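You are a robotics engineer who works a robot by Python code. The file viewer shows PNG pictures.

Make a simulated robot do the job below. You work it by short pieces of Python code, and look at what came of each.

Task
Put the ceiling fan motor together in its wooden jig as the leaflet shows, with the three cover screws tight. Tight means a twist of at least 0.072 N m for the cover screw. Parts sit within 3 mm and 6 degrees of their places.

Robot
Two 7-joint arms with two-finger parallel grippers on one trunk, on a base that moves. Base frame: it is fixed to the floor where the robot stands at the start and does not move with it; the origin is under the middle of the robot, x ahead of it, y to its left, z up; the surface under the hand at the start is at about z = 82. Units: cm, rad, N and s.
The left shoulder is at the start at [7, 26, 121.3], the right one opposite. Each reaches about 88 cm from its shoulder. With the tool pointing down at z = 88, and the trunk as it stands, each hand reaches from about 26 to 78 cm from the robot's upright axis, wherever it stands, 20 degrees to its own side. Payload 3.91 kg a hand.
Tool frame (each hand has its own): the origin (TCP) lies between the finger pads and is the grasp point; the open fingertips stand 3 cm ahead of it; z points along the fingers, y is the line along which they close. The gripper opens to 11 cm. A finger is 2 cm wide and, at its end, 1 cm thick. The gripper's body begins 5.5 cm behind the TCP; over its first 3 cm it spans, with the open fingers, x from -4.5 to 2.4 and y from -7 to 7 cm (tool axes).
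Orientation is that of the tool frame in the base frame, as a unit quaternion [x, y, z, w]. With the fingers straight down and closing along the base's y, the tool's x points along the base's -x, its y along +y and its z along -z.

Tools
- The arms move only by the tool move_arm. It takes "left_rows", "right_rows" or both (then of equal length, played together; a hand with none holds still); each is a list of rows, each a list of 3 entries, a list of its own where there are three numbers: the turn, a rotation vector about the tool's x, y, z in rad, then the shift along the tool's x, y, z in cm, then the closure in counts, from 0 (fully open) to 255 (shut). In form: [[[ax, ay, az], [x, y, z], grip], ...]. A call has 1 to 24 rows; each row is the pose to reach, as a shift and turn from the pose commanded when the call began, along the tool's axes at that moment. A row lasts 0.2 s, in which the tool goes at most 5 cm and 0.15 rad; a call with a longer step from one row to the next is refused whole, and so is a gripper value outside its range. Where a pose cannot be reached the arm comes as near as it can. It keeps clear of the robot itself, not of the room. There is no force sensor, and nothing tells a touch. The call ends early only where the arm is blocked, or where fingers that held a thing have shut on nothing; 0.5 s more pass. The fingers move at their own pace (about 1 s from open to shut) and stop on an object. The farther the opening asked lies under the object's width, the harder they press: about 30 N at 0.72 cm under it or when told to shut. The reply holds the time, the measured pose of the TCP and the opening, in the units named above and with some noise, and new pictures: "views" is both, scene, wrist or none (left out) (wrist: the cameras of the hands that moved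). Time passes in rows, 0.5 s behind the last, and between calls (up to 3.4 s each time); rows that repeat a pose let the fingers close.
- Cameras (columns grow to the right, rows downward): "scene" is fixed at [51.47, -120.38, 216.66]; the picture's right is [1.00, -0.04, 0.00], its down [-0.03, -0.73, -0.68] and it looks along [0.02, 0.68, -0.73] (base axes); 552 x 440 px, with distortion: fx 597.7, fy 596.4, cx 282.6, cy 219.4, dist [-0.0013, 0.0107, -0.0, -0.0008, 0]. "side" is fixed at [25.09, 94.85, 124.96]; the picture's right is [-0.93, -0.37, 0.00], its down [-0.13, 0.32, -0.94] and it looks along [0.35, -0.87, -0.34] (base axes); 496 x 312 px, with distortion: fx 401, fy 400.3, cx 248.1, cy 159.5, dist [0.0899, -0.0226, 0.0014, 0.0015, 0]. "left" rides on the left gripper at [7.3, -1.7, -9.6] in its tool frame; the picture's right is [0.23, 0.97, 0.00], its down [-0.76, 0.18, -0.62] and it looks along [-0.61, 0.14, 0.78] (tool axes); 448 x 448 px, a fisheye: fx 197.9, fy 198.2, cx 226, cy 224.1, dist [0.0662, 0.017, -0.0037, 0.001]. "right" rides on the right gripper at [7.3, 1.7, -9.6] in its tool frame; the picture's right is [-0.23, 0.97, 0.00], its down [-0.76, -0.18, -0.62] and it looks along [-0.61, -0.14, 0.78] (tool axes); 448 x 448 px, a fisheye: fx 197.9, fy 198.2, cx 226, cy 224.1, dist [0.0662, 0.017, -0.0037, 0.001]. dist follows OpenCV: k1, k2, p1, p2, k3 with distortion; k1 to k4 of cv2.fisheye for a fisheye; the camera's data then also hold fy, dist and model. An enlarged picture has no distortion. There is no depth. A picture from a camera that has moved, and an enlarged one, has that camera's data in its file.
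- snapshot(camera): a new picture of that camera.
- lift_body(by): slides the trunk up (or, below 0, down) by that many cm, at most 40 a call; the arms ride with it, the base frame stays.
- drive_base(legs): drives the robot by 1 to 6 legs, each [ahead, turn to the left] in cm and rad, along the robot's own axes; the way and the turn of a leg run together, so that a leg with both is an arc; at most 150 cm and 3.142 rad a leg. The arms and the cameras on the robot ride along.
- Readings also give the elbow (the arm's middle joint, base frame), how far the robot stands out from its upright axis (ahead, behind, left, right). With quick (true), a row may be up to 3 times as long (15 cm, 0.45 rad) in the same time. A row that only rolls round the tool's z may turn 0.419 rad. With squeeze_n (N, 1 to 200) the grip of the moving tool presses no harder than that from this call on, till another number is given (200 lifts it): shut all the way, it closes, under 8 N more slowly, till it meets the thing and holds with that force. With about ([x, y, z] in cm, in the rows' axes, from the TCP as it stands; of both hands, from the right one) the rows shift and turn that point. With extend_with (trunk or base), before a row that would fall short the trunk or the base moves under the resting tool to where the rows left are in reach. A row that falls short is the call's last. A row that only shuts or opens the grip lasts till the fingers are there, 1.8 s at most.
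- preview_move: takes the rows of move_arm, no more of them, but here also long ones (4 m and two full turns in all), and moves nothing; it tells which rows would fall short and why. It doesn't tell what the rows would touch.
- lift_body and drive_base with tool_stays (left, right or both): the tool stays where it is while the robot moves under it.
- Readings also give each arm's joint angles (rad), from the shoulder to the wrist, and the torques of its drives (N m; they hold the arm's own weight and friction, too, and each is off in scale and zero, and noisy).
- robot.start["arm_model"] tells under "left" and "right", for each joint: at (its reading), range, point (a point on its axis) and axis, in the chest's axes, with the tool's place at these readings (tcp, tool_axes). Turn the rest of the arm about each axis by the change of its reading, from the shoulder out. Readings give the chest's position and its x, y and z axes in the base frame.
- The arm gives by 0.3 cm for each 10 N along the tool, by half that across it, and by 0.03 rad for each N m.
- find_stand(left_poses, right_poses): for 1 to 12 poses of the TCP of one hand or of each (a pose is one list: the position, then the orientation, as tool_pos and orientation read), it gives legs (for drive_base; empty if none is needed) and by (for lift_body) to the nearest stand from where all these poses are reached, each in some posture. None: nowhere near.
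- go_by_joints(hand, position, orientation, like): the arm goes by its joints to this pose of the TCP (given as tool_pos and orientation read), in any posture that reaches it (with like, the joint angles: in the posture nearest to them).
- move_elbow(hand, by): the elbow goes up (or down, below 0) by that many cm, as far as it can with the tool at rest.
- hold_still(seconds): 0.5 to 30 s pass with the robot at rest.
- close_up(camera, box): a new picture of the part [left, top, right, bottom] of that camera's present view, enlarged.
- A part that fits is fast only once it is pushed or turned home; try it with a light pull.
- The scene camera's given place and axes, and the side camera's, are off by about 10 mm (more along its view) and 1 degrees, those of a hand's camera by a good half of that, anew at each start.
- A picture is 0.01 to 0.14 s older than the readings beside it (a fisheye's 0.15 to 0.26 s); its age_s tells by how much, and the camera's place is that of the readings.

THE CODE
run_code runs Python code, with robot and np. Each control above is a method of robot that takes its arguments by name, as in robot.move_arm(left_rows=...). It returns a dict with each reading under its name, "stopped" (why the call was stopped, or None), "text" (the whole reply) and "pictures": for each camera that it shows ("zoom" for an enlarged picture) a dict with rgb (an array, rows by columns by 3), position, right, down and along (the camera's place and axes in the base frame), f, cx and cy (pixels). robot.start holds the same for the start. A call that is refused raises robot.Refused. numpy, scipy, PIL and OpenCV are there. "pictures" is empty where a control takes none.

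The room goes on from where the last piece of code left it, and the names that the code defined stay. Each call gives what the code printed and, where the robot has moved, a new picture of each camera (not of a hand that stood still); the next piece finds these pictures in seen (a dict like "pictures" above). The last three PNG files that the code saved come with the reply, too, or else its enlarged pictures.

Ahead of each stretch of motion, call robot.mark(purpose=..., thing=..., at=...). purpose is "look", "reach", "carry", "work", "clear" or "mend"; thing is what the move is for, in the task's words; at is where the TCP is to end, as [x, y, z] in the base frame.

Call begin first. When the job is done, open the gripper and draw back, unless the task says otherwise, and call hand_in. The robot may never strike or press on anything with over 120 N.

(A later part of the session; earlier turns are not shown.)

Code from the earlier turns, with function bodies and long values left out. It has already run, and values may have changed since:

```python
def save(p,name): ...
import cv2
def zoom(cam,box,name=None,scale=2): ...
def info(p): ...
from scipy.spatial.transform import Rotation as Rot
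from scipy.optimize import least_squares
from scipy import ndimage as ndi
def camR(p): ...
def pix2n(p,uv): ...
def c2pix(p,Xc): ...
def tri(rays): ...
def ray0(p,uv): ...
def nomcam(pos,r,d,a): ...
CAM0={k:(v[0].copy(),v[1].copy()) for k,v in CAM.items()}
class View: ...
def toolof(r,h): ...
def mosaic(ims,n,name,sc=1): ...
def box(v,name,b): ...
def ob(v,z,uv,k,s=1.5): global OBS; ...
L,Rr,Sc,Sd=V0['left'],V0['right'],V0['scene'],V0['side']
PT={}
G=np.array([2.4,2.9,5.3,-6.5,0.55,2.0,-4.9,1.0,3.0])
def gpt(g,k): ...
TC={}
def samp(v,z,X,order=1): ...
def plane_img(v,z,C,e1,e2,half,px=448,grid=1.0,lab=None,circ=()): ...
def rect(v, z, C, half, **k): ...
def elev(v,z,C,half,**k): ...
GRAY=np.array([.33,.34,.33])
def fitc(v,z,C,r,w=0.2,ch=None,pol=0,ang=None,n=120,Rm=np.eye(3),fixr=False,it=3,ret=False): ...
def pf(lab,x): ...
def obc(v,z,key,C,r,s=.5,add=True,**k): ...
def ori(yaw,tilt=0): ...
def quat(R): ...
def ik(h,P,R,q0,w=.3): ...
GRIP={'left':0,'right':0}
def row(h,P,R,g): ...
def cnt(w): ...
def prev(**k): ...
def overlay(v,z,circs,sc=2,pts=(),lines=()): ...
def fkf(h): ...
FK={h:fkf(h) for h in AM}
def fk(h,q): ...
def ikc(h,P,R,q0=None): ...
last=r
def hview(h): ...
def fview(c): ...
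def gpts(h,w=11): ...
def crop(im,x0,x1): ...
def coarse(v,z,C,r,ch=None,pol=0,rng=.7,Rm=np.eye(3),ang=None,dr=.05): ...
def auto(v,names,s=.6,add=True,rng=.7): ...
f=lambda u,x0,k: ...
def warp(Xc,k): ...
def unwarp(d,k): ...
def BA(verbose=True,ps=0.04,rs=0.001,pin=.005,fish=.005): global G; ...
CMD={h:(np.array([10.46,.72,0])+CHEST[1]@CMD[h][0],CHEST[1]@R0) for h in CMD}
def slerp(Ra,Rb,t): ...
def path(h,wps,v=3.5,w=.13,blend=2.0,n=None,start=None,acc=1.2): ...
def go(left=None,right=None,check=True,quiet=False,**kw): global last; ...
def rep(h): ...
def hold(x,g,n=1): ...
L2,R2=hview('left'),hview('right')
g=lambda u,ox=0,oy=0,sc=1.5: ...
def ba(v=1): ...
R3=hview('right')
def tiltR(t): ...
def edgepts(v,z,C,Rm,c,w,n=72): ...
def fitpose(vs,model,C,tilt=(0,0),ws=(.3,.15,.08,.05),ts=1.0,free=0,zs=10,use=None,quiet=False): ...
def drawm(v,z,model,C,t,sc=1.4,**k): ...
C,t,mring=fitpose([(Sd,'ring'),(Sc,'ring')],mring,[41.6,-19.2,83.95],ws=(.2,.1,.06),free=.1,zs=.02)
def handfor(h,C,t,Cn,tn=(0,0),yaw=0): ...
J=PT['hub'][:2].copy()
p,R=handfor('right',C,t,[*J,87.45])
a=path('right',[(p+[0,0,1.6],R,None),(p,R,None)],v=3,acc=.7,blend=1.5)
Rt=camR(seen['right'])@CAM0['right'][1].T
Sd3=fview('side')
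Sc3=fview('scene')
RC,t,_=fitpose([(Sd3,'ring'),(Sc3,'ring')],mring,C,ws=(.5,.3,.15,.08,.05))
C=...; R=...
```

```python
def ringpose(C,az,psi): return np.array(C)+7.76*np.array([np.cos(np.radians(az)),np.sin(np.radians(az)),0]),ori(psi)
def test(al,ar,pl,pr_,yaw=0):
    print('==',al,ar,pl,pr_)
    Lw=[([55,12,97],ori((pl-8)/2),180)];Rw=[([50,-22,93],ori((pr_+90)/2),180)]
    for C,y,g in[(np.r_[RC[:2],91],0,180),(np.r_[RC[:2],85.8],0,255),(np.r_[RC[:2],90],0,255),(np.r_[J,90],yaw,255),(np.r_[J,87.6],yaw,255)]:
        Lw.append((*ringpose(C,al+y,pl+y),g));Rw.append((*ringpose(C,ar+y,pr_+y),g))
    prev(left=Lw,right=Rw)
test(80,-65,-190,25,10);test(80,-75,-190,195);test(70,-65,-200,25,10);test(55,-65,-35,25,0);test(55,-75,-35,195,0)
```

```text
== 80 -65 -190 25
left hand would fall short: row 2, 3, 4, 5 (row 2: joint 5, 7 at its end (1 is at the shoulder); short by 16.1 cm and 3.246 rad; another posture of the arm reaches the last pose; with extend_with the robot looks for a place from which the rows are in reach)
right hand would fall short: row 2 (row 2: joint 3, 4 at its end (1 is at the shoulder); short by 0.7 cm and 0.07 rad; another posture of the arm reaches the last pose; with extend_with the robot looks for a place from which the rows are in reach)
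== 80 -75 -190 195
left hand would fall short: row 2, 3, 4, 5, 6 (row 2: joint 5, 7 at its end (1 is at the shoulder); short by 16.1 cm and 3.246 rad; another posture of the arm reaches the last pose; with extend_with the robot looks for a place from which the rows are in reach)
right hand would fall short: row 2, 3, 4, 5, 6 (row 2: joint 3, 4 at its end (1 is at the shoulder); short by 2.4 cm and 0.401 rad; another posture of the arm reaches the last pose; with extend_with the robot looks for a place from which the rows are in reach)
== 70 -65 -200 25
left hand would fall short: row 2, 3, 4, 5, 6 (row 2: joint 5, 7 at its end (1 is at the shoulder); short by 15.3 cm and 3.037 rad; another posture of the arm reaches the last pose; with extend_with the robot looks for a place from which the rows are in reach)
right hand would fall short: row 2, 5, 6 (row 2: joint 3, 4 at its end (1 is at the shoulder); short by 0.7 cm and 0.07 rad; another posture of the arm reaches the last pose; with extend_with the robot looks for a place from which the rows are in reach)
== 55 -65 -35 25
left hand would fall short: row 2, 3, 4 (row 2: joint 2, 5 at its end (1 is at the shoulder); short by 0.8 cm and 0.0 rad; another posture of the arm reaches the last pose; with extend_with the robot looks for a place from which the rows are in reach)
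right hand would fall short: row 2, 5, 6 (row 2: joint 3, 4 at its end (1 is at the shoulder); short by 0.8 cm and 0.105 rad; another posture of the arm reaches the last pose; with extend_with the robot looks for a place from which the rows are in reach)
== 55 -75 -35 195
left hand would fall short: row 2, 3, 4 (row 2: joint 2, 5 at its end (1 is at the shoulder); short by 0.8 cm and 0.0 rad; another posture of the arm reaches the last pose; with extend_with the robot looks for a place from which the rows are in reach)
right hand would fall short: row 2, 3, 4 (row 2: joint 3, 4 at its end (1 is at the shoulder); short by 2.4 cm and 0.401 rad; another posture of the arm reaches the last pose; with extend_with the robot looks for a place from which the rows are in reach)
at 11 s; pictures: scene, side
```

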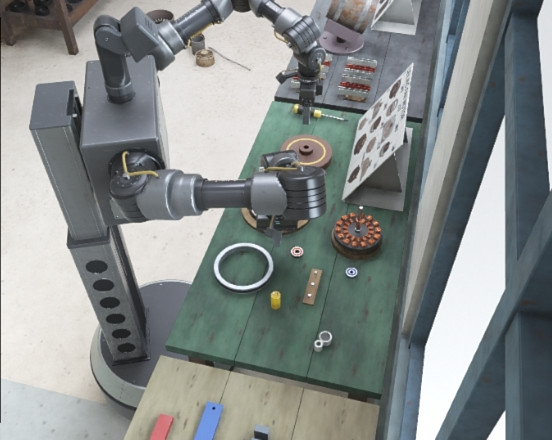

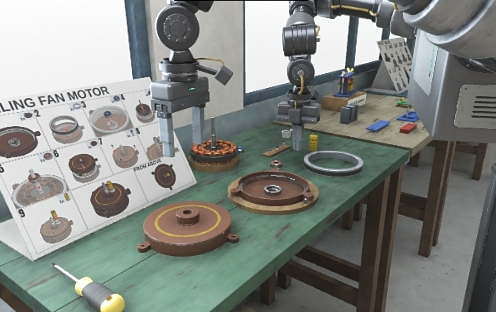

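```python
RC2=np.array([44.2,-10.3])
def test2(al,ar,yaw):
    pl=al-270;pr_=ar+90; print('==',al,ar,pl,pr_,yaw)
    Lw=[([55,20,100],ori(-50),180),([50,12,97],ori(-90),180),(*ringpose(np.r_[RC2,89.5],al,pl),180)];Rw=[(*ringpose(np.r_[RC[:2],88.6],ar,pr_),180),(*ringpose(np.r_[RC[:2],85.7],ar,pr_),255),(*ringpose(np.r_[RC2,85.7],ar,pr_),255)]
    for C,y,g in[(np.r_[RC2,85.7],0,255),(np.r_[RC2,89.5],0,255),(np.r_[(RC2+J)/2,90],yaw/2,255),(np.r_[J,89.5],yaw,255),(np.r_[J,87.6],yaw,255)]:
        Lw.append((*ringpose(C,al+y,pl+y),g));Rw.append((*ringpose(C,ar+y,pr_+y),g))
    prev(left=Lw,right=Rw)
    for h,W in(('left',Lw),('right',Rw)):
        for w in W[2::2]: q,e=ikc(h,np.array(w[0]),w[1]); print('  ',h,np.round(w[0],1),np.round(q,2),'%.2f'%e)
test2(120,-60,5);test2(125,-55,0);test2(130,-50,0)
```

```text
== 120 -60 -150 30 5
every row is in reach
   left [40.3 -3.6 89.5] [ 1.66 -0.36 -1.85  1.93 -1.25 -0.03  1.08] 0.01
   left [40.3 -3.6 89.5] [ 1.66 -0.36 -1.85  1.93 -1.25 -0.03  1.08] 0.01
   left [48.9 14.7 89.5] [ 1.68  0.17 -1.93  2.07 -1.22 -0.06  0.77] 0.00
   right [ 48.1 -17.   85.7] [ 1.76  0.48 -2.33  2.37 -0.96 -0.33  2.92] 0.02
   right [ 48.1 -17.   89.5] [ 1.89  0.46 -2.34  2.44 -0.93 -0.25  2.98] 0.02
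   right [57.8  2.  89.5] [ 1.67  0.12 -1.92  1.77 -1.22  0.03  2.75] 0.00
== 125 -55 -145 35 0
every row is in reach
   left [39.7 -3.9 89.5] [ 1.66 -0.38 -1.84  1.94 -1.26 -0.03  1.19] 0.01
   left [39.7 -3.9 89.5] [ 1.66 -0.38 -1.84  1.94 -1.26 -0.03  1.19] 0.01
   left [48.9 14.7 89.5] [ 1.68  0.17 -1.93  2.07 -1.22 -0.06  0.77] 0.00
   right [ 48.7 -16.7  85.7] [ 1.76  0.47 -2.32  2.35 -0.96 -0.31  2.83] 0.01
   right [ 48.7 -16.7  89.5] [ 1.89  0.46 -2.33  2.42 -0.94 -0.23  2.88] 0.01
   right [57.8  2.  89.5] [ 1.67  0.12 -1.92  1.77 -1.22  0.03  2.75] 0.00
== 130 -50 -140 40 0
every row is in reach
   left [39.2 -4.4 89.5] [ 1.66 -0.39 -1.84  1.94 -1.26 -0.03  1.29] 0.01
   left [39.2 -4.4 89.5] [ 1.66 -0.39 -1.84  1.94 -1.26 -0.03  1.29] 0.01
   left [48.3 14.3 89.5] [ 1.68  0.15 -1.93  2.09 -1.22 -0.07  0.88] 0.00
   right [ 49.2 -16.2  85.7] [ 1.66  0.53 -2.15  2.33 -1.12 -0.3   2.73] 0.00
   right [ 49.2 -16.2  89.5] [ 1.88  0.46 -2.32  2.4  -0.94 -0.22  2.78] 0.01
   right [58.3  2.4 89.5] [ 1.67  0.11 -1.92  1.74 -1.22  0.04  2.64] 0.00
at 11 s; pictures: scene, side
```

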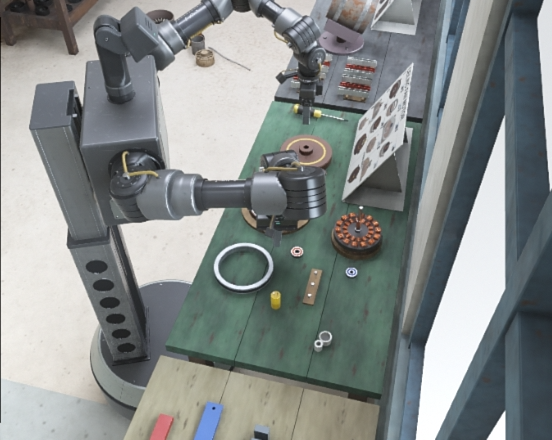

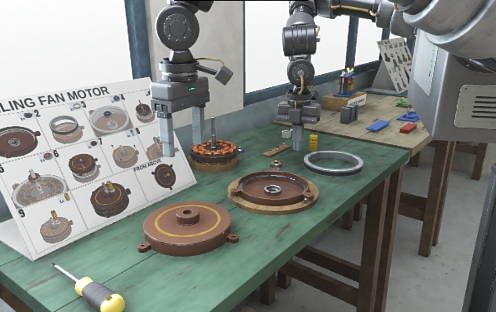

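```python
OFF={'right':np.array([0,-.07,.14]),'left':np.array([.02,.01,-.06])}
pR,RR=ringpose(np.r_[RC[:2],85.95],-57.5,32.5); pR=pR-OFF['right']
a=path('right',[(pR+[0,0,3.0],RR,cnt(3.3)),(pR,None,cnt(3.0))],v=2.6,acc=.8,blend=1.2)
b=path('left',[([53,15,99],ori(-95),cnt(4))],n=len(a)); print(len(a),len(b))
a=path('right',[(pR+[0,0,3.0],RR,cnt(3.3)),(pR,None,cnt(3.0))],v=2.6,acc=.8,blend=1.2,n=len(b))
robot.mark(purpose='mend',thing='rotor ring that slipped',at=pR.tolist())
go(left=b,right=a+hold(a[-1],255))
pR2=pR+np.r_[RC2-RC[:2],0]; pL,RL=ringpose(np.r_[RC2,89.0],122.5,-147.5)
b=path('left',[(pL+[1.5,2.5,3],RL,cnt(3.2)),(pL,None,None)],v=3.3,acc=.9)
a=path('right',[(pR2,None,None)],v=1,acc=.3,n=9)
robot.mark(purpose='mend',thing='rotor ring that slipped',at=pL.tolist())
go(left=b,right=a)
Sd3=fview('side');Sc3=fview('scene');L3=hview('left');L3.tool=(CMD['left'][0]+OFF['left'],L3.read[1]);R3=hview('right');R3.tool=(CMD['right'][0]+OFF['right'],R3.read[1])
C=np.r_[RC2,83.96]; Sd3.shoot('ring',C+[0,0,1],10,hz=4);Sc3.shoot('ring',C,10,hz=3);box(L3,'ring',[225,60,425,300])
C,t,_=fitpose([(Sd3,'ring'),(Sc3,'ring')],mring,C,ws=(.5,.3,.15,.08,.05))
def tips(h,w=None,kinds=('tip',)):
    w=last[h+'_opening'] if w is None else w; p,R=CMD[h][0]+OFF[h],toolof(last,h)[1]; return [p+R@gpt(G,(0,k,sx,sy,w)) for k in kinds for sx in(1,-1) for sy in(1,-1)]
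mosaic([drawm(v,'ring',mring[2:3],C,t,1.6,pts=tips('left')+tips('right')) for v in(Sd3,Sc3,L3)],2,'a.png')
```

```text
12 15
t=15.2 left cmd [53. 15. 99.] read-cmd [ 0.02 -0.05 -0.08] [ 4.  1. -2.] open 4.22 
   q [1.998, 0.15, -2.025, 2.009, -1.054, 0.227, 1.581] tq [19.38, 0.12, 6.14, -3.75, 0.34, -0.13, 0.36] chest 121.5
t=15.2 right cmd [ 47.405 -22.106  85.81 ] read-cmd [ 0.145 -0.094 -0.06 ] [1. 2. 7.] open 1.2 
   q [1.66, 0.721, -2.189, 2.419, -1.129, -0.36, 2.744] tq [17.17, -1.21, 5.76, 1.99, 0.1, -0.37, 0.46] chest 121.5
t=17.9 left cmd [40.031 -3.755 89.   ] read-cmd [ 0.049 -0.135 -0.19 ] [-1.  2.  2.] open 3.28 
   q [1.71, -0.396, -1.92, 1.93, -1.148, -0.014, 1.15] tq [14.97, -0.03, 6.58, -2.3, 0.26, -0.18, 0.37] chest 121.61
t=17.9 right cmd [ 48.369 -16.775  85.81 ] read-cmd [ 0.201  0.065 -0.05 ] [0. 0. 4.] open 1.19 
   q [1.644, 0.546, -2.136, 2.358, -1.138, -0.316, 2.873] tq [16.67, -1.17, 5.89, 1.65, 0.39, -0.08, 0.31] chest 121.61
pose [ 44.522 -10.281  83.959] tilt deg [-0.034 -0.013] | si0:29/+0.00/0.07 si1:29/+0.03/0.06 si2:30/+0.03/0.13 si3:30/-0.01/0.06 si4:28/-0.03/0.11 sc0:26/-0.01/0.09 sc1:26/+0.03/0.05 sc2:17/-0.02/0.17 sc3:23/-0.08/0.16 sc4:22/-0.11/0.33
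at 18 s; pictures: scene, right, left, side, a.png
```

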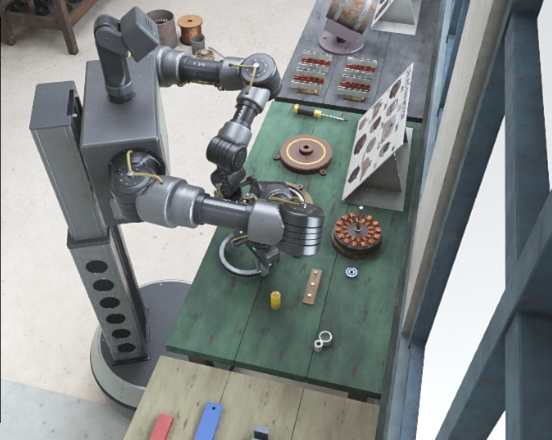

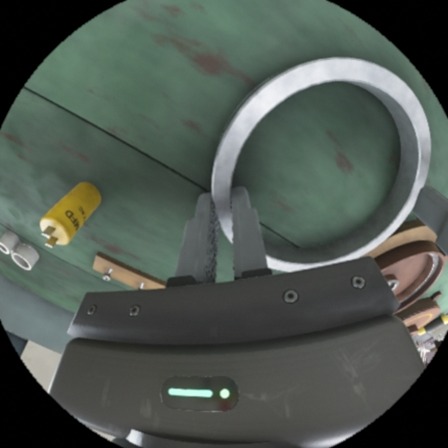

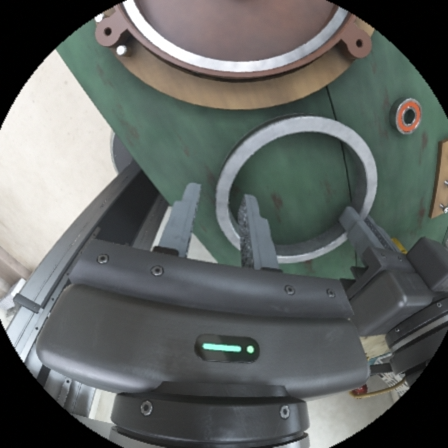

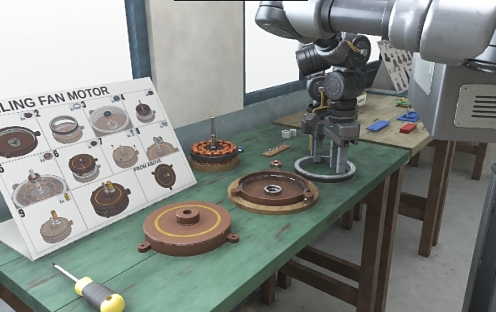

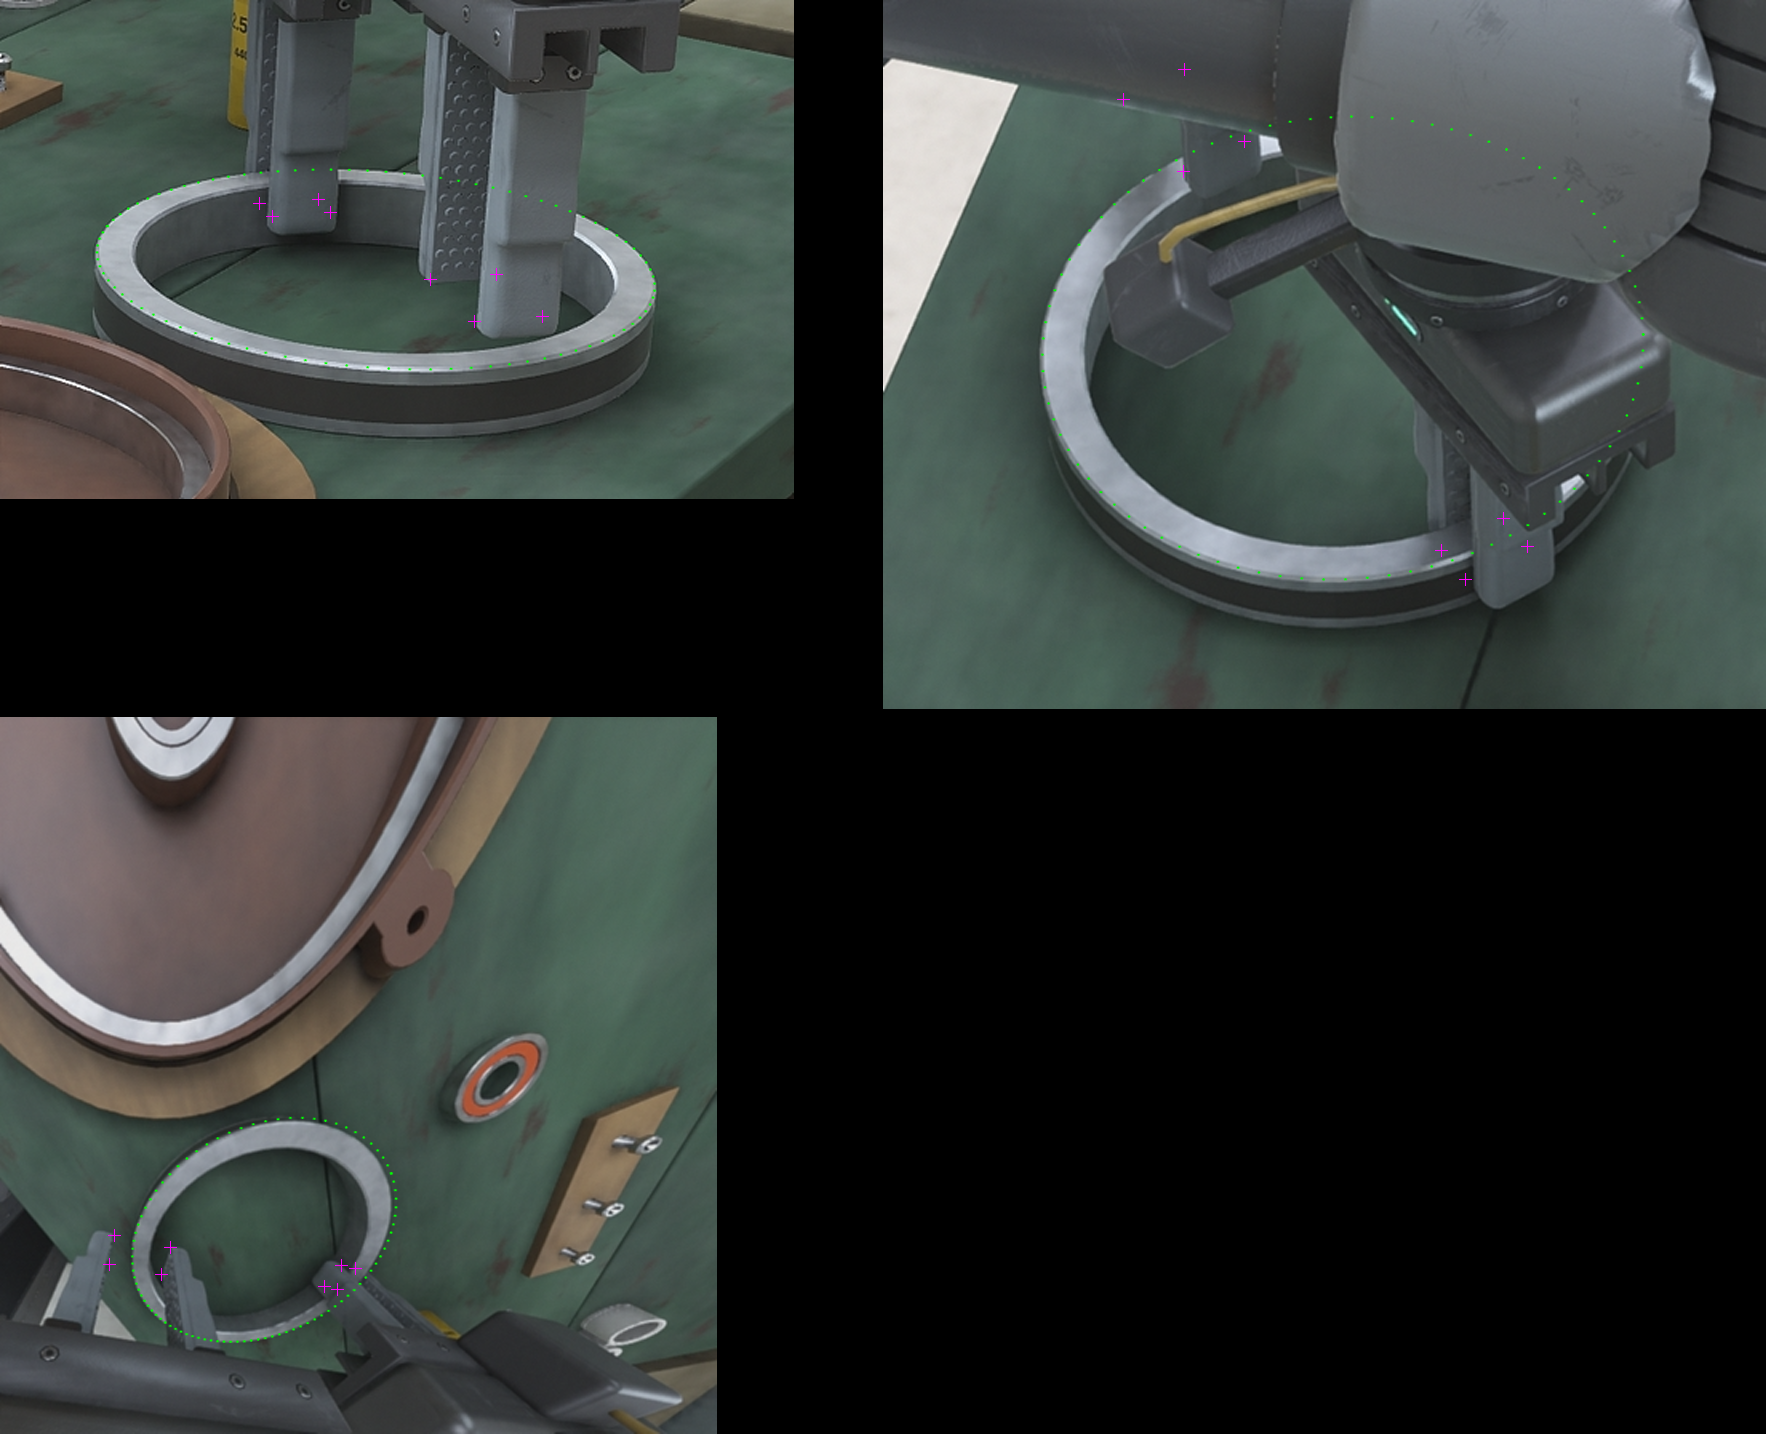

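```python
box(L3,'ring2',[208,108,385,275])
Cl,tl,_=fitpose([(L3,'ring2')],mring,C,use=[(2,3,4)])
box(R3,'ring',[205,52,435,275]); Cr,tr_,_=fitpose([(R3,'ring')],mring,C,use=[(2,4)])
for h,v,Cx,tx in(('left',L3,Cl,tl),('right',R3,Cr,tr_)):
    d=tiltR(tx).T@(v.tool[0]+v.tool[1][:,2]*3-Cx); print(h,'tip rel ring',d,'r',np.hypot(*d[:2]),'az',np.degrees(np.arctan2(d[1],d[0])),'true-cmd',C+d+[0,0,3]-CMD[h][0])
mosaic([drawm(L3,'ring2',mring,Cl,tl),drawm(R3,'ring',mring,Cr,tr_)],2,'a.png')
```

```text
pose [ 44.371 -10.464  83.762] tilt deg [-0.156  0.428] | le2:45/-0.03/0.08 le3:18/+0.06/0.16 le4:45/+0.03/0.11
pose [ 44.36  -10.311  84.1  ] tilt deg [ 0.342 -0.489] | ri2:49/-0.01/0.08 ri4:45/+0.01/0.09
left tip rel ring [-4.343  6.711  2.164] r 7.993334390458624 az 122.90671485502777 true-cmd [0.149 0.185 0.123]
right tip rel ring [ 3.999 -6.541 -1.146] r 7.666537269492189 az -58.55721653823297 true-cmd [ 0.152 -0.047  0.003]
at 18 s; pictures: a.png
```

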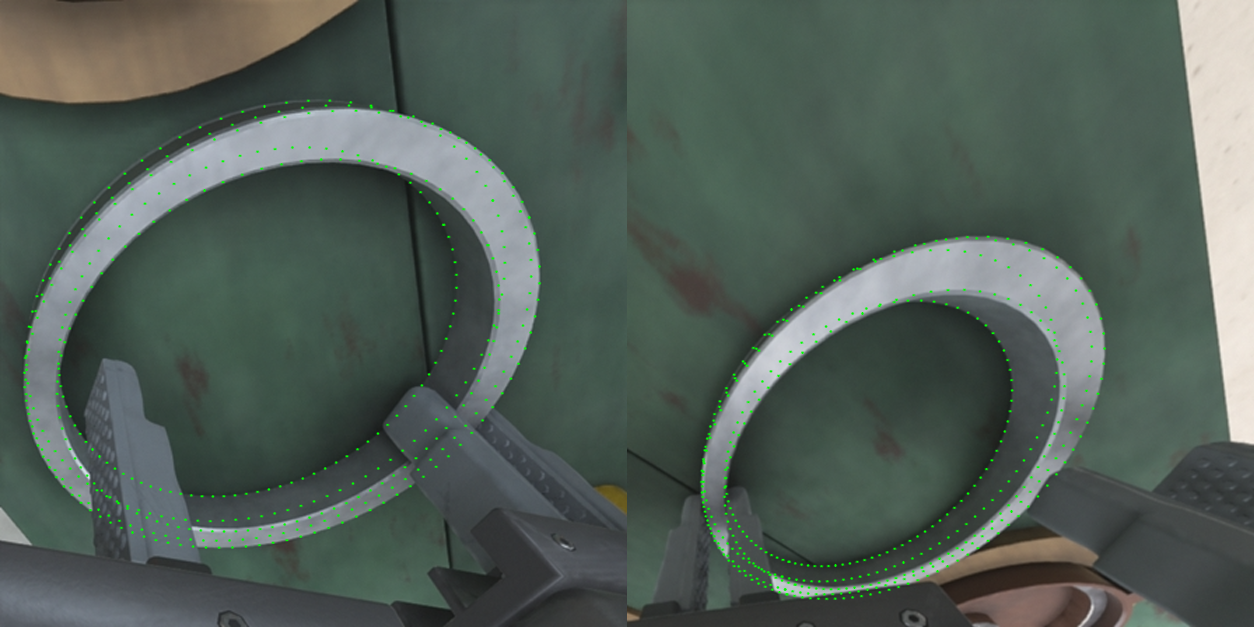

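```python
OFF['right']=np.array([.15,-.05,0.]);OFF['left']=np.array([.05,.06,0.])
pL=CMD['left'][0]+[.235,-.145,0];pL[2]=85.83
robot.mark(purpose='mend',thing='rotor ring that slipped',at=pL.tolist())
b=path('left',[(pL,None,cnt(2.8))],v=1.6,acc=.7); go(left=b+hold(b[-1],255))
def both(ds,**k):
    a=path('right',[(CMD['right'][0]+d,None,None) for d in ds],**k)
    return dict(right=a,left=[(x[0]-CMD['right'][0]+CMD['left'][0],CMD['left'][1],GRIP['left']) for x in a])
d=np.r_[J-C[:2],0]
robot.mark(purpose='carry',thing='rotor ring',at=(CMD['right'][0]+d+[0,0,1.8]).tolist())
go(**both([np.array([0,0,4.]),d+[0,0,4.2],d+[0,0,3.3]],v=2,acc=.5,blend=1.2))
Sd3=fview('side');Sc3=fview('scene')
C=np.r_[J,87.26]; Sd3.shoot('ring',C-[0,0,2],10.5,hz=3);Sc3.shoot('ring',C-[0,0,2],10.5,hz=3)
C,t,_=fitpose([(Sd3,'ring'),(Sc3,'ring')],mring,C)
fitpose([(Sd3,'ring')],mring,C)
mosaic([drawm(v,'ring',mring[:3],C,t,1.7) for v in(Sd3,Sc3)],2,'a.png')
```

```text
t=19.8 left cmd [40.266 -3.9   85.83 ] read-cmd [ 0.114  0.02  -0.13 ] [ 4. -1. 13.] open 1.16 
   q [1.599, -0.394, -1.948, 1.868, -1.194, -0.084, 1.1] tq [14.75, -2.26, 8.11, -1.52, 1.01, -0.64, 0.12] chest 121.51
t=23.7 left cmd [49.066 14.723 89.13 ] read-cmd [ 0.134  0.147 -0.23 ] [ 5. -3. 13.] open 1.15 
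   q [1.7, 0.152, -1.983, 2.065, -1.169, -0.07, 0.731] tq [18.83, -2.52, 8.15, -0.86, 1.17, -0.02, 0.03] chest 121.35
t=23.7 right cmd [57.17   1.849 89.11 ] read-cmd [ 0.14  -0.019 -0.12 ] [-6.  5. -2.] open 1.19 
   q [1.712, 0.108, -2.002, 1.799, -1.14, 0.051, 2.826] tq [22.77, 0.36, 9.35, -0.12, 0.7, -0.36, 0.19] chest 121.35
pose [53.375  8.317 87.22 ] tilt deg [-0.248 -0.02 ] | si0:27/+0.04/0.08 si1:26/+0.00/0.04 si2:34/-0.07/0.13 si3:29/-0.02/0.07 si4:28/+0.06/0.10 sc0:25/+0.03/0.14 sc1:27/-0.01/0.15 sc2:12/-0.12/0.43 sc3:24/-0.05/0.13 sc4:14/+0.04/0.62
pose [53.413  8.233 87.181] tilt deg [-0.284 -0.029] | si0:27/+0.02/0.05 si1:26/-0.01/0.03 si2:34/-0.06/0.11 si3:30/-0.01/0.07 si4:26/+0.08/0.08
at 24 s; pictures: scene, right, left, side, a.png
```

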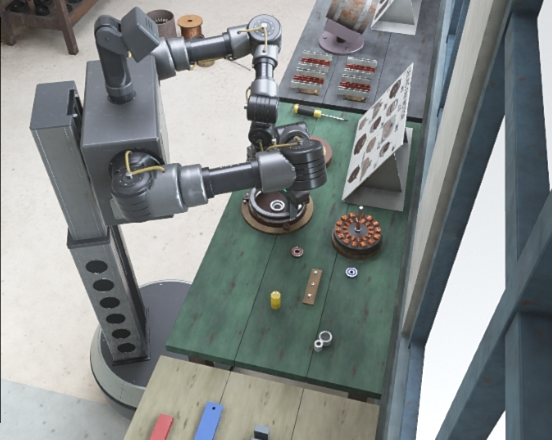

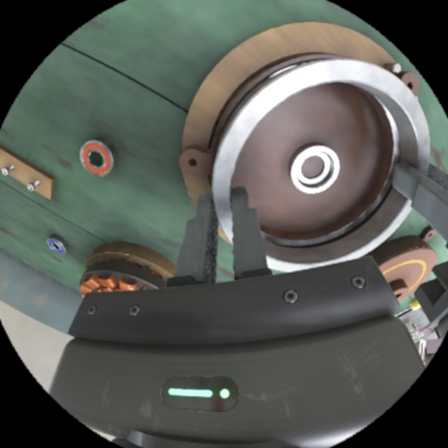

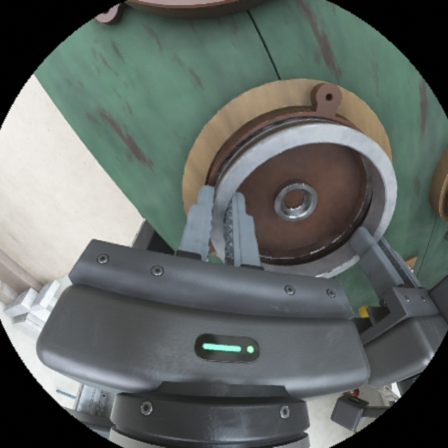

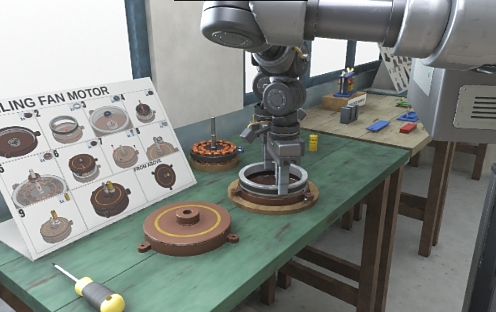

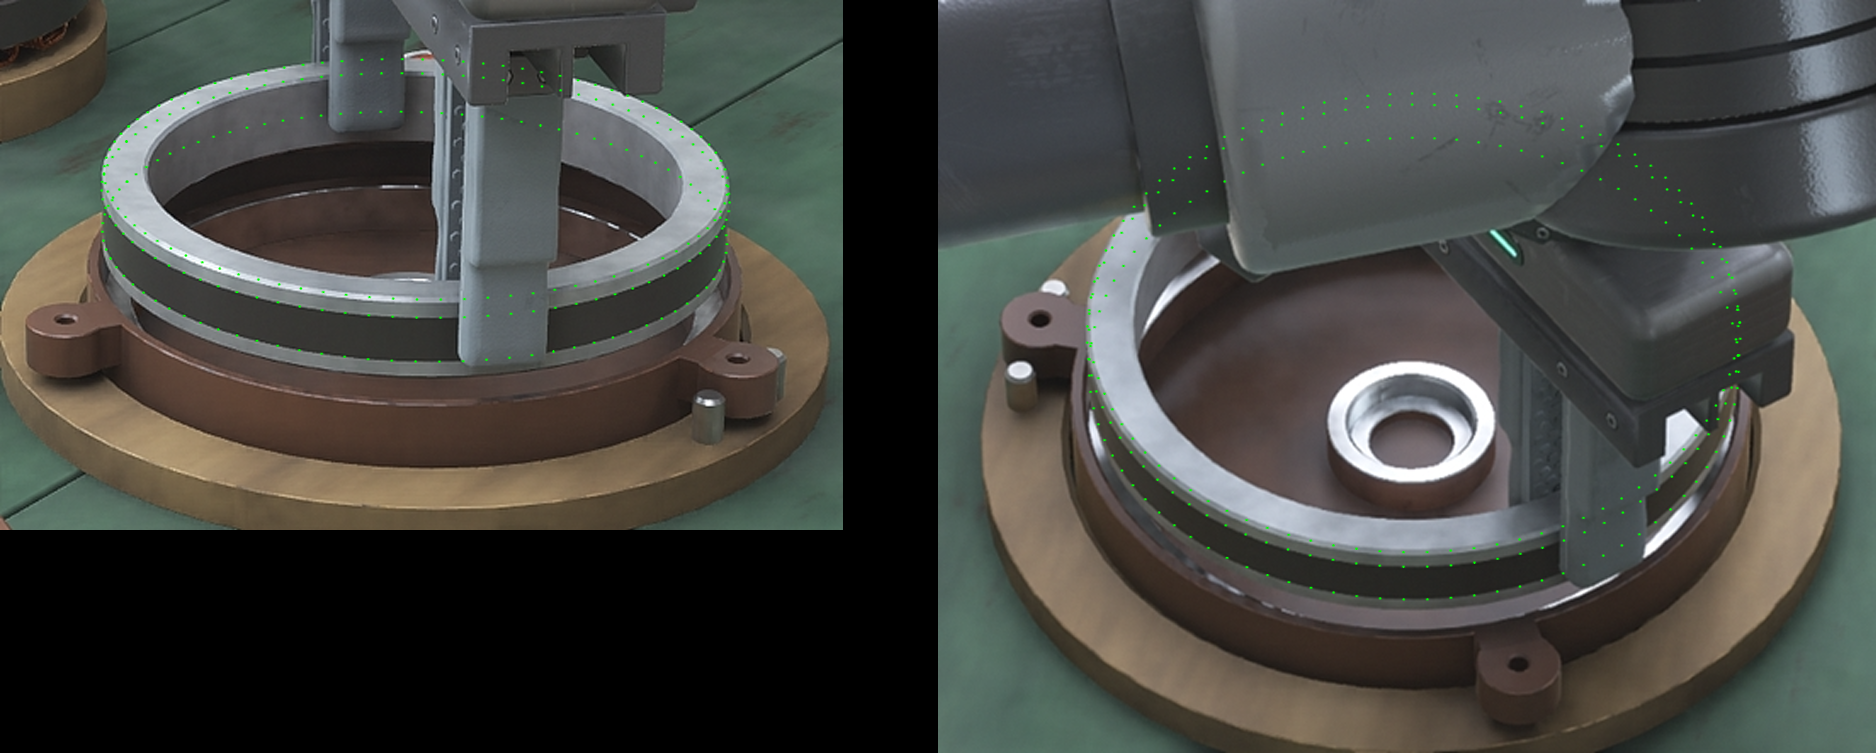

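```python
auto(Sc3,['eA','eB','hub'],rng=.2);auto(Sd3,['eA','eC'],rng=.2,add=False)
go(**both([np.array([-.05,.025,-.35]),np.array([-.05,.025,-1.55])],v=.4,acc=.25,blend=.1))
Sd3.shoot('ring',C-[0,0,2],10.5,hz=3);Sc3.shoot('ring',C-[0,0,2],10.5,hz=3)
C,t,_=fitpose([(Sd3,'ring'),(Sc3,'ring')],mring,np.r_[J,85.8],ws=(.5,.3,.15,.08,.05))
mosaic([drawm(v,'ring',mring[2:3],C,t,1.7) for v in(Sd3,Sc3)],2,'a.png')
```

```text
scene eA d [-0.04   0.056  0.   ] r 0.317 mad 0.006 ok 1.00
scene eB d [ 0.01  -0.065  0.   ] r 0.251 mad 0.003 ok 1.00
scene hub d [-0.004  0.044  0.   ] r 2.167 mad 0.004 ok 1.00
side eA d [-0.011 -0.028  0.   ] r 0.322 mad 0.006 ok 0.75
side eC d [ 0.043 -0.034  0.   ] r 0.321 mad 0.005 ok 0.72
t=25.1 left cmd [49.016 14.748 87.58 ] read-cmd [0.174 0.162 0.11 ] [ 8.  0. 13.] open 1.15 
   q [1.674, 0.148, -1.997, 2.044, -1.166, -0.091, 0.716] tq [14.75, -4.42, 6.6, -0.77, 1.93, -0.03, 0.16] chest 121.41
t=25.1 right cmd [57.12   1.874 87.56 ] read-cmd [0.12  0.026 0.09 ] [1. 2. 0.] open 1.19 
   q [1.682, 0.105, -2.011, 1.78, -1.127, 0.026, 2.81] tq [20.21, -0.35, 7.71, -0.22, 0.81, -0.22, 0.17] chest 121.41
pose [53.333  8.396 86.018] tilt deg [0.098 0.088] | si0:28/+0.02/0.06 si1:27/+0.11/0.24 si2:33/+0.02/0.10 si3:27/-0.02/0.05 si4:27/+0.03/0.08 sc0:27/+0.01/0.15 sc1:25/-0.09/0.26 sc2:10/-0.04/0.19 sc3:23/-0.03/0.10 sc4:11/-0.12/0.14
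at 25 s; pictures: scene, right, left, side, a.png
```

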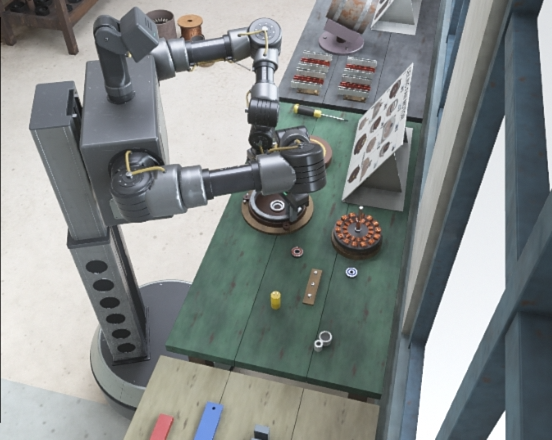

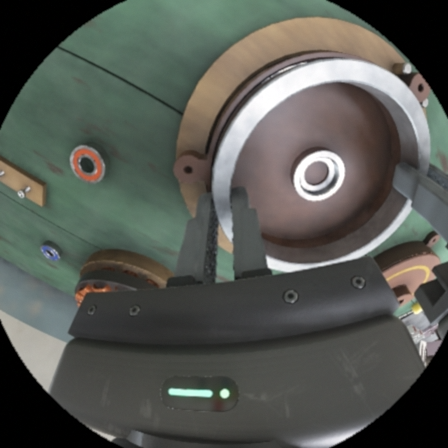

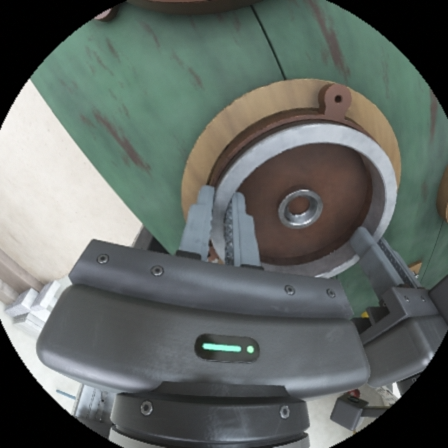

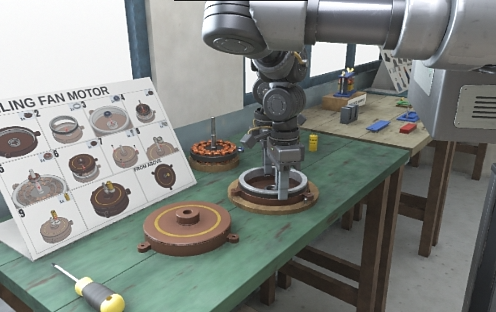

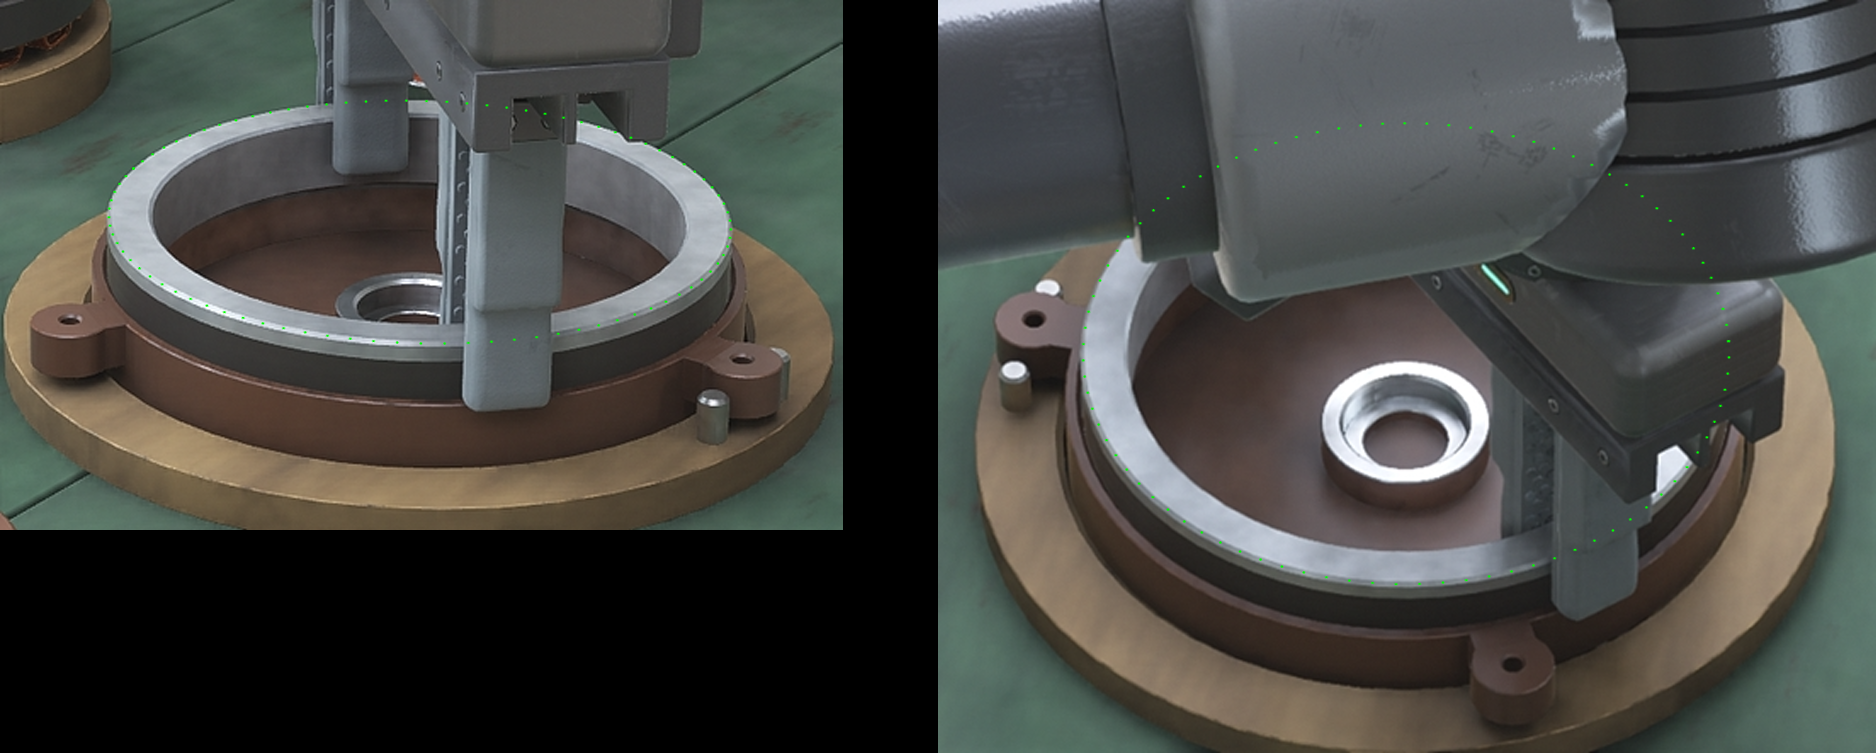

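```python
mb=[(0,8.75,'near',dict(pol=-1)),(-.95,7.6,'far',dict(pol=1)),(-2.4,7.55,'far',dict(pol=-1))]
fR=CMD['right'][0]+OFF['right']-[0,0,3];fL=CMD['left'][0]+OFF['left']-[0,0,3]
Sd3.shoot('fL',fL,2);Sc3.shoot('fR',fR,2);Sd3.shoot('fR',fR,2)
L3=hview('left');L3.tool=(CMD['left'][0]+OFF['left'],L3.read[1]);R3=hview('right');R3.tool=(CMD['right'][0]+OFF['right'],R3.read[1])
box(L3,'f',[185,165,255,225]);box(R3,'f',[185,165,255,225])
mosaic([cv2.resize(x,None,fx=1.4,fy=1.4,interpolation=cv2.INTER_CUBIC) for x in[Sd3.z['fL']['rgb'],Sc3.z['fR']['rgb'],L3.z['f']['rgb'],R3.z['f']['rgb']]],2,'a.png')
for z in(83.6,83.9):
    print(z)
    for v,n,ang in[(L,'base',None),(Rr,'base',[(0,180)]),(Sd,'base',[(-150,10)]),(Sc,'base',[(150,220)])]:
        x=fitc(v,n,np.r_[J,z],7.6,w=.4,pol=1,ang=ang); pf(v.cam,x)
mosaic([overlay(Sd,'red',[(np.r_[J,83.62],7.6),(np.r_[J,83.62],8.43),(np.r_[J,84.6],8.75)],2),overlay(Sd3,'fR',[(np.r_[J,83.62],7.6)],2,pts=tips('right'))],1,'b.png')
```

```text
83.6
left [53.298  8.352 83.6  ] r 7.579 mad 0.008 ok 1.00
right [53.296  8.237 83.6  ] r 7.555 mad 0.011 ok 1.00
side [53.312  8.412 83.6  ] r 7.581 mad 0.006 ok 1.00
scene [53.127  8.298 83.6  ] r 7.432 mad 0.003 ok 0.61
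83.9
left [53.277  8.392 83.9  ] r 7.511 mad 0.008 ok 1.00
right [53.253  7.955 83.9  ] r 7.488 mad 0.011 ok 1.00
side [53.283  8.376 83.9  ] r 7.289 mad 0.035 ok 0.91
scene [53.161  8.029 83.9  ] r 7.459 mad 0.004 ok 0.61
at 25 s; pictures: a.png, b.png
```

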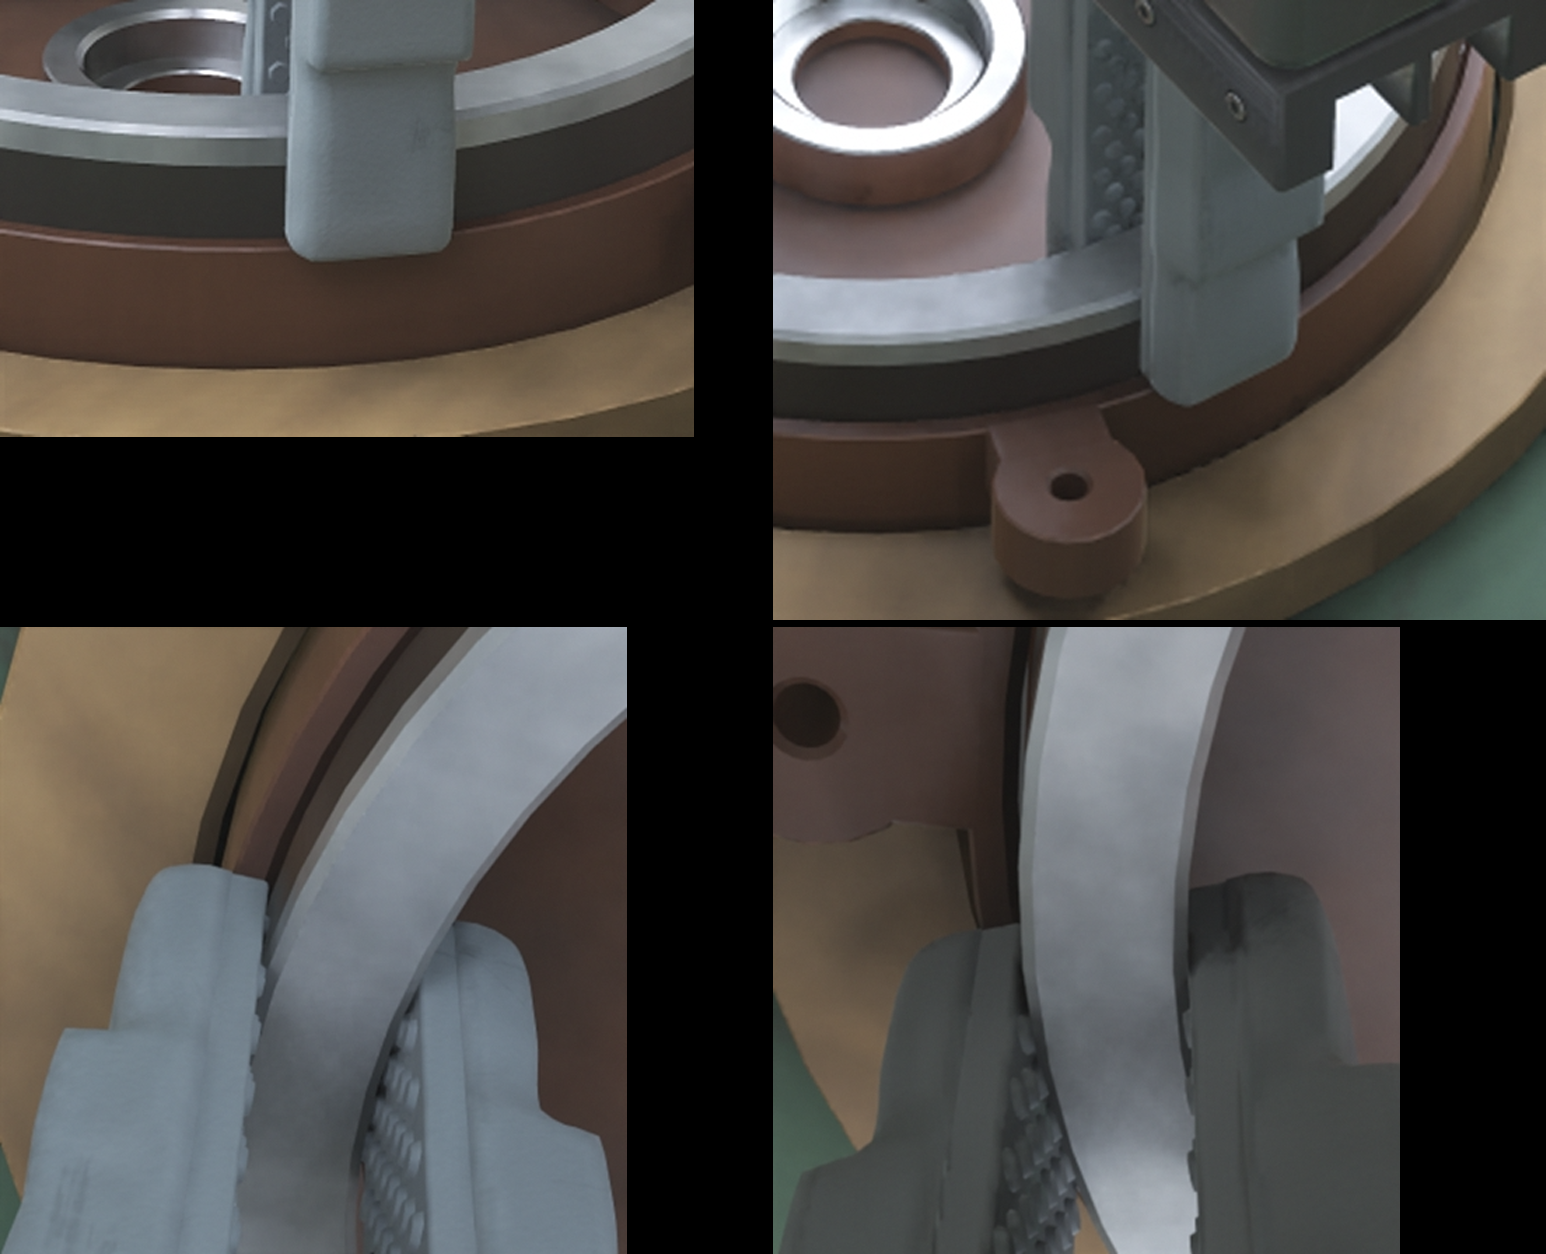

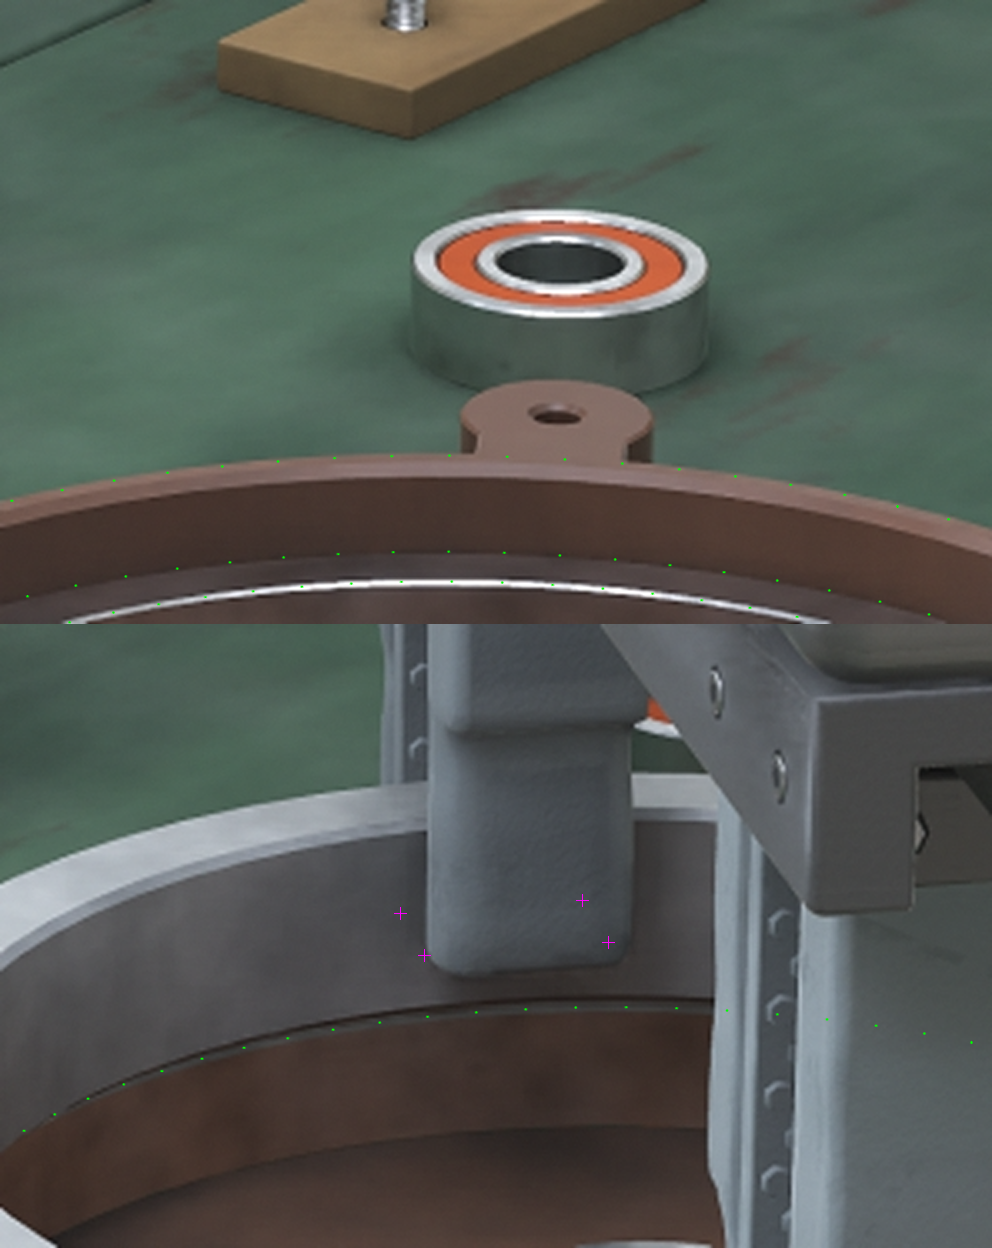

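```python
robot.mark(purpose='clear',thing='rotor ring',at=(CMD['right'][0]+[0,0,2.4]).tolist())
P={}
for h in('left','right'):
    s=(CMD[h][0]+[0,0,.15],CMD[h][1],cnt(2.4))
    P[h]=[(s[0],s[1],cnt(1.5)),s]+path(h,[(s[0]+[0,0,2.3],None,None)],start=s,v=1.5,acc=.7)
go(**P)
Sd3.shoot('ring',np.r_[J,85],10.5,hz=3);Sc3.shoot('ring',np.r_[J,85],10.5,hz=3)
C,t,_=fitpose([(Sd3,'ring'),(Sc3,'ring')],mring,np.r_[J,85.8],ws=(.4,.25,.15,.08,.05),use=[(0,2,3,4),(0,3)])
Sd3.shoot('fR',fR,2)
mosaic([drawm(Sd3,'ring',mring[2:3],C,t,1.7),overlay(Sd3,'fR',[(np.r_[J,83.62],7.6)],1.7,pts=tips('right'))],2,'a.png')
```

```text
t=26.9 left cmd [49.016 14.748 90.03 ] read-cmd [ 0.014 -0.028 -0.08 ] [-1.  2. -2.] open 2.41 
   q [1.714, 0.159, -1.963, 2.079, -1.178, -0.051, 0.726] tq [19.41, -0.88, 7.01, -1.71, 0.32, -0.02, 0.38] chest 121.49
t=26.9 right cmd [57.12   1.874 90.01 ] read-cmd [ 0.2    0.006 -0.08 ] [1. 2. 0.] open 2.4 
   q [1.733, 0.108, -2.0, 1.808, -1.134, 0.065, 2.833] tq [21.52, 0.6, 7.37, 0.26, -0.12, 0.18, 0.29] chest 121.49
pose [53.33   8.392 85.752] tilt deg [-0.036 -0.025] | si0:30/+0.02/0.04 si2:33/+0.02/0.10 si3:28/-0.01/0.07 si4:28/+0.02/0.07 sc0:27/+0.12/0.13 sc3:25/-0.04/0.10
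at 27 s; pictures: scene, right, left, side, a.png
```

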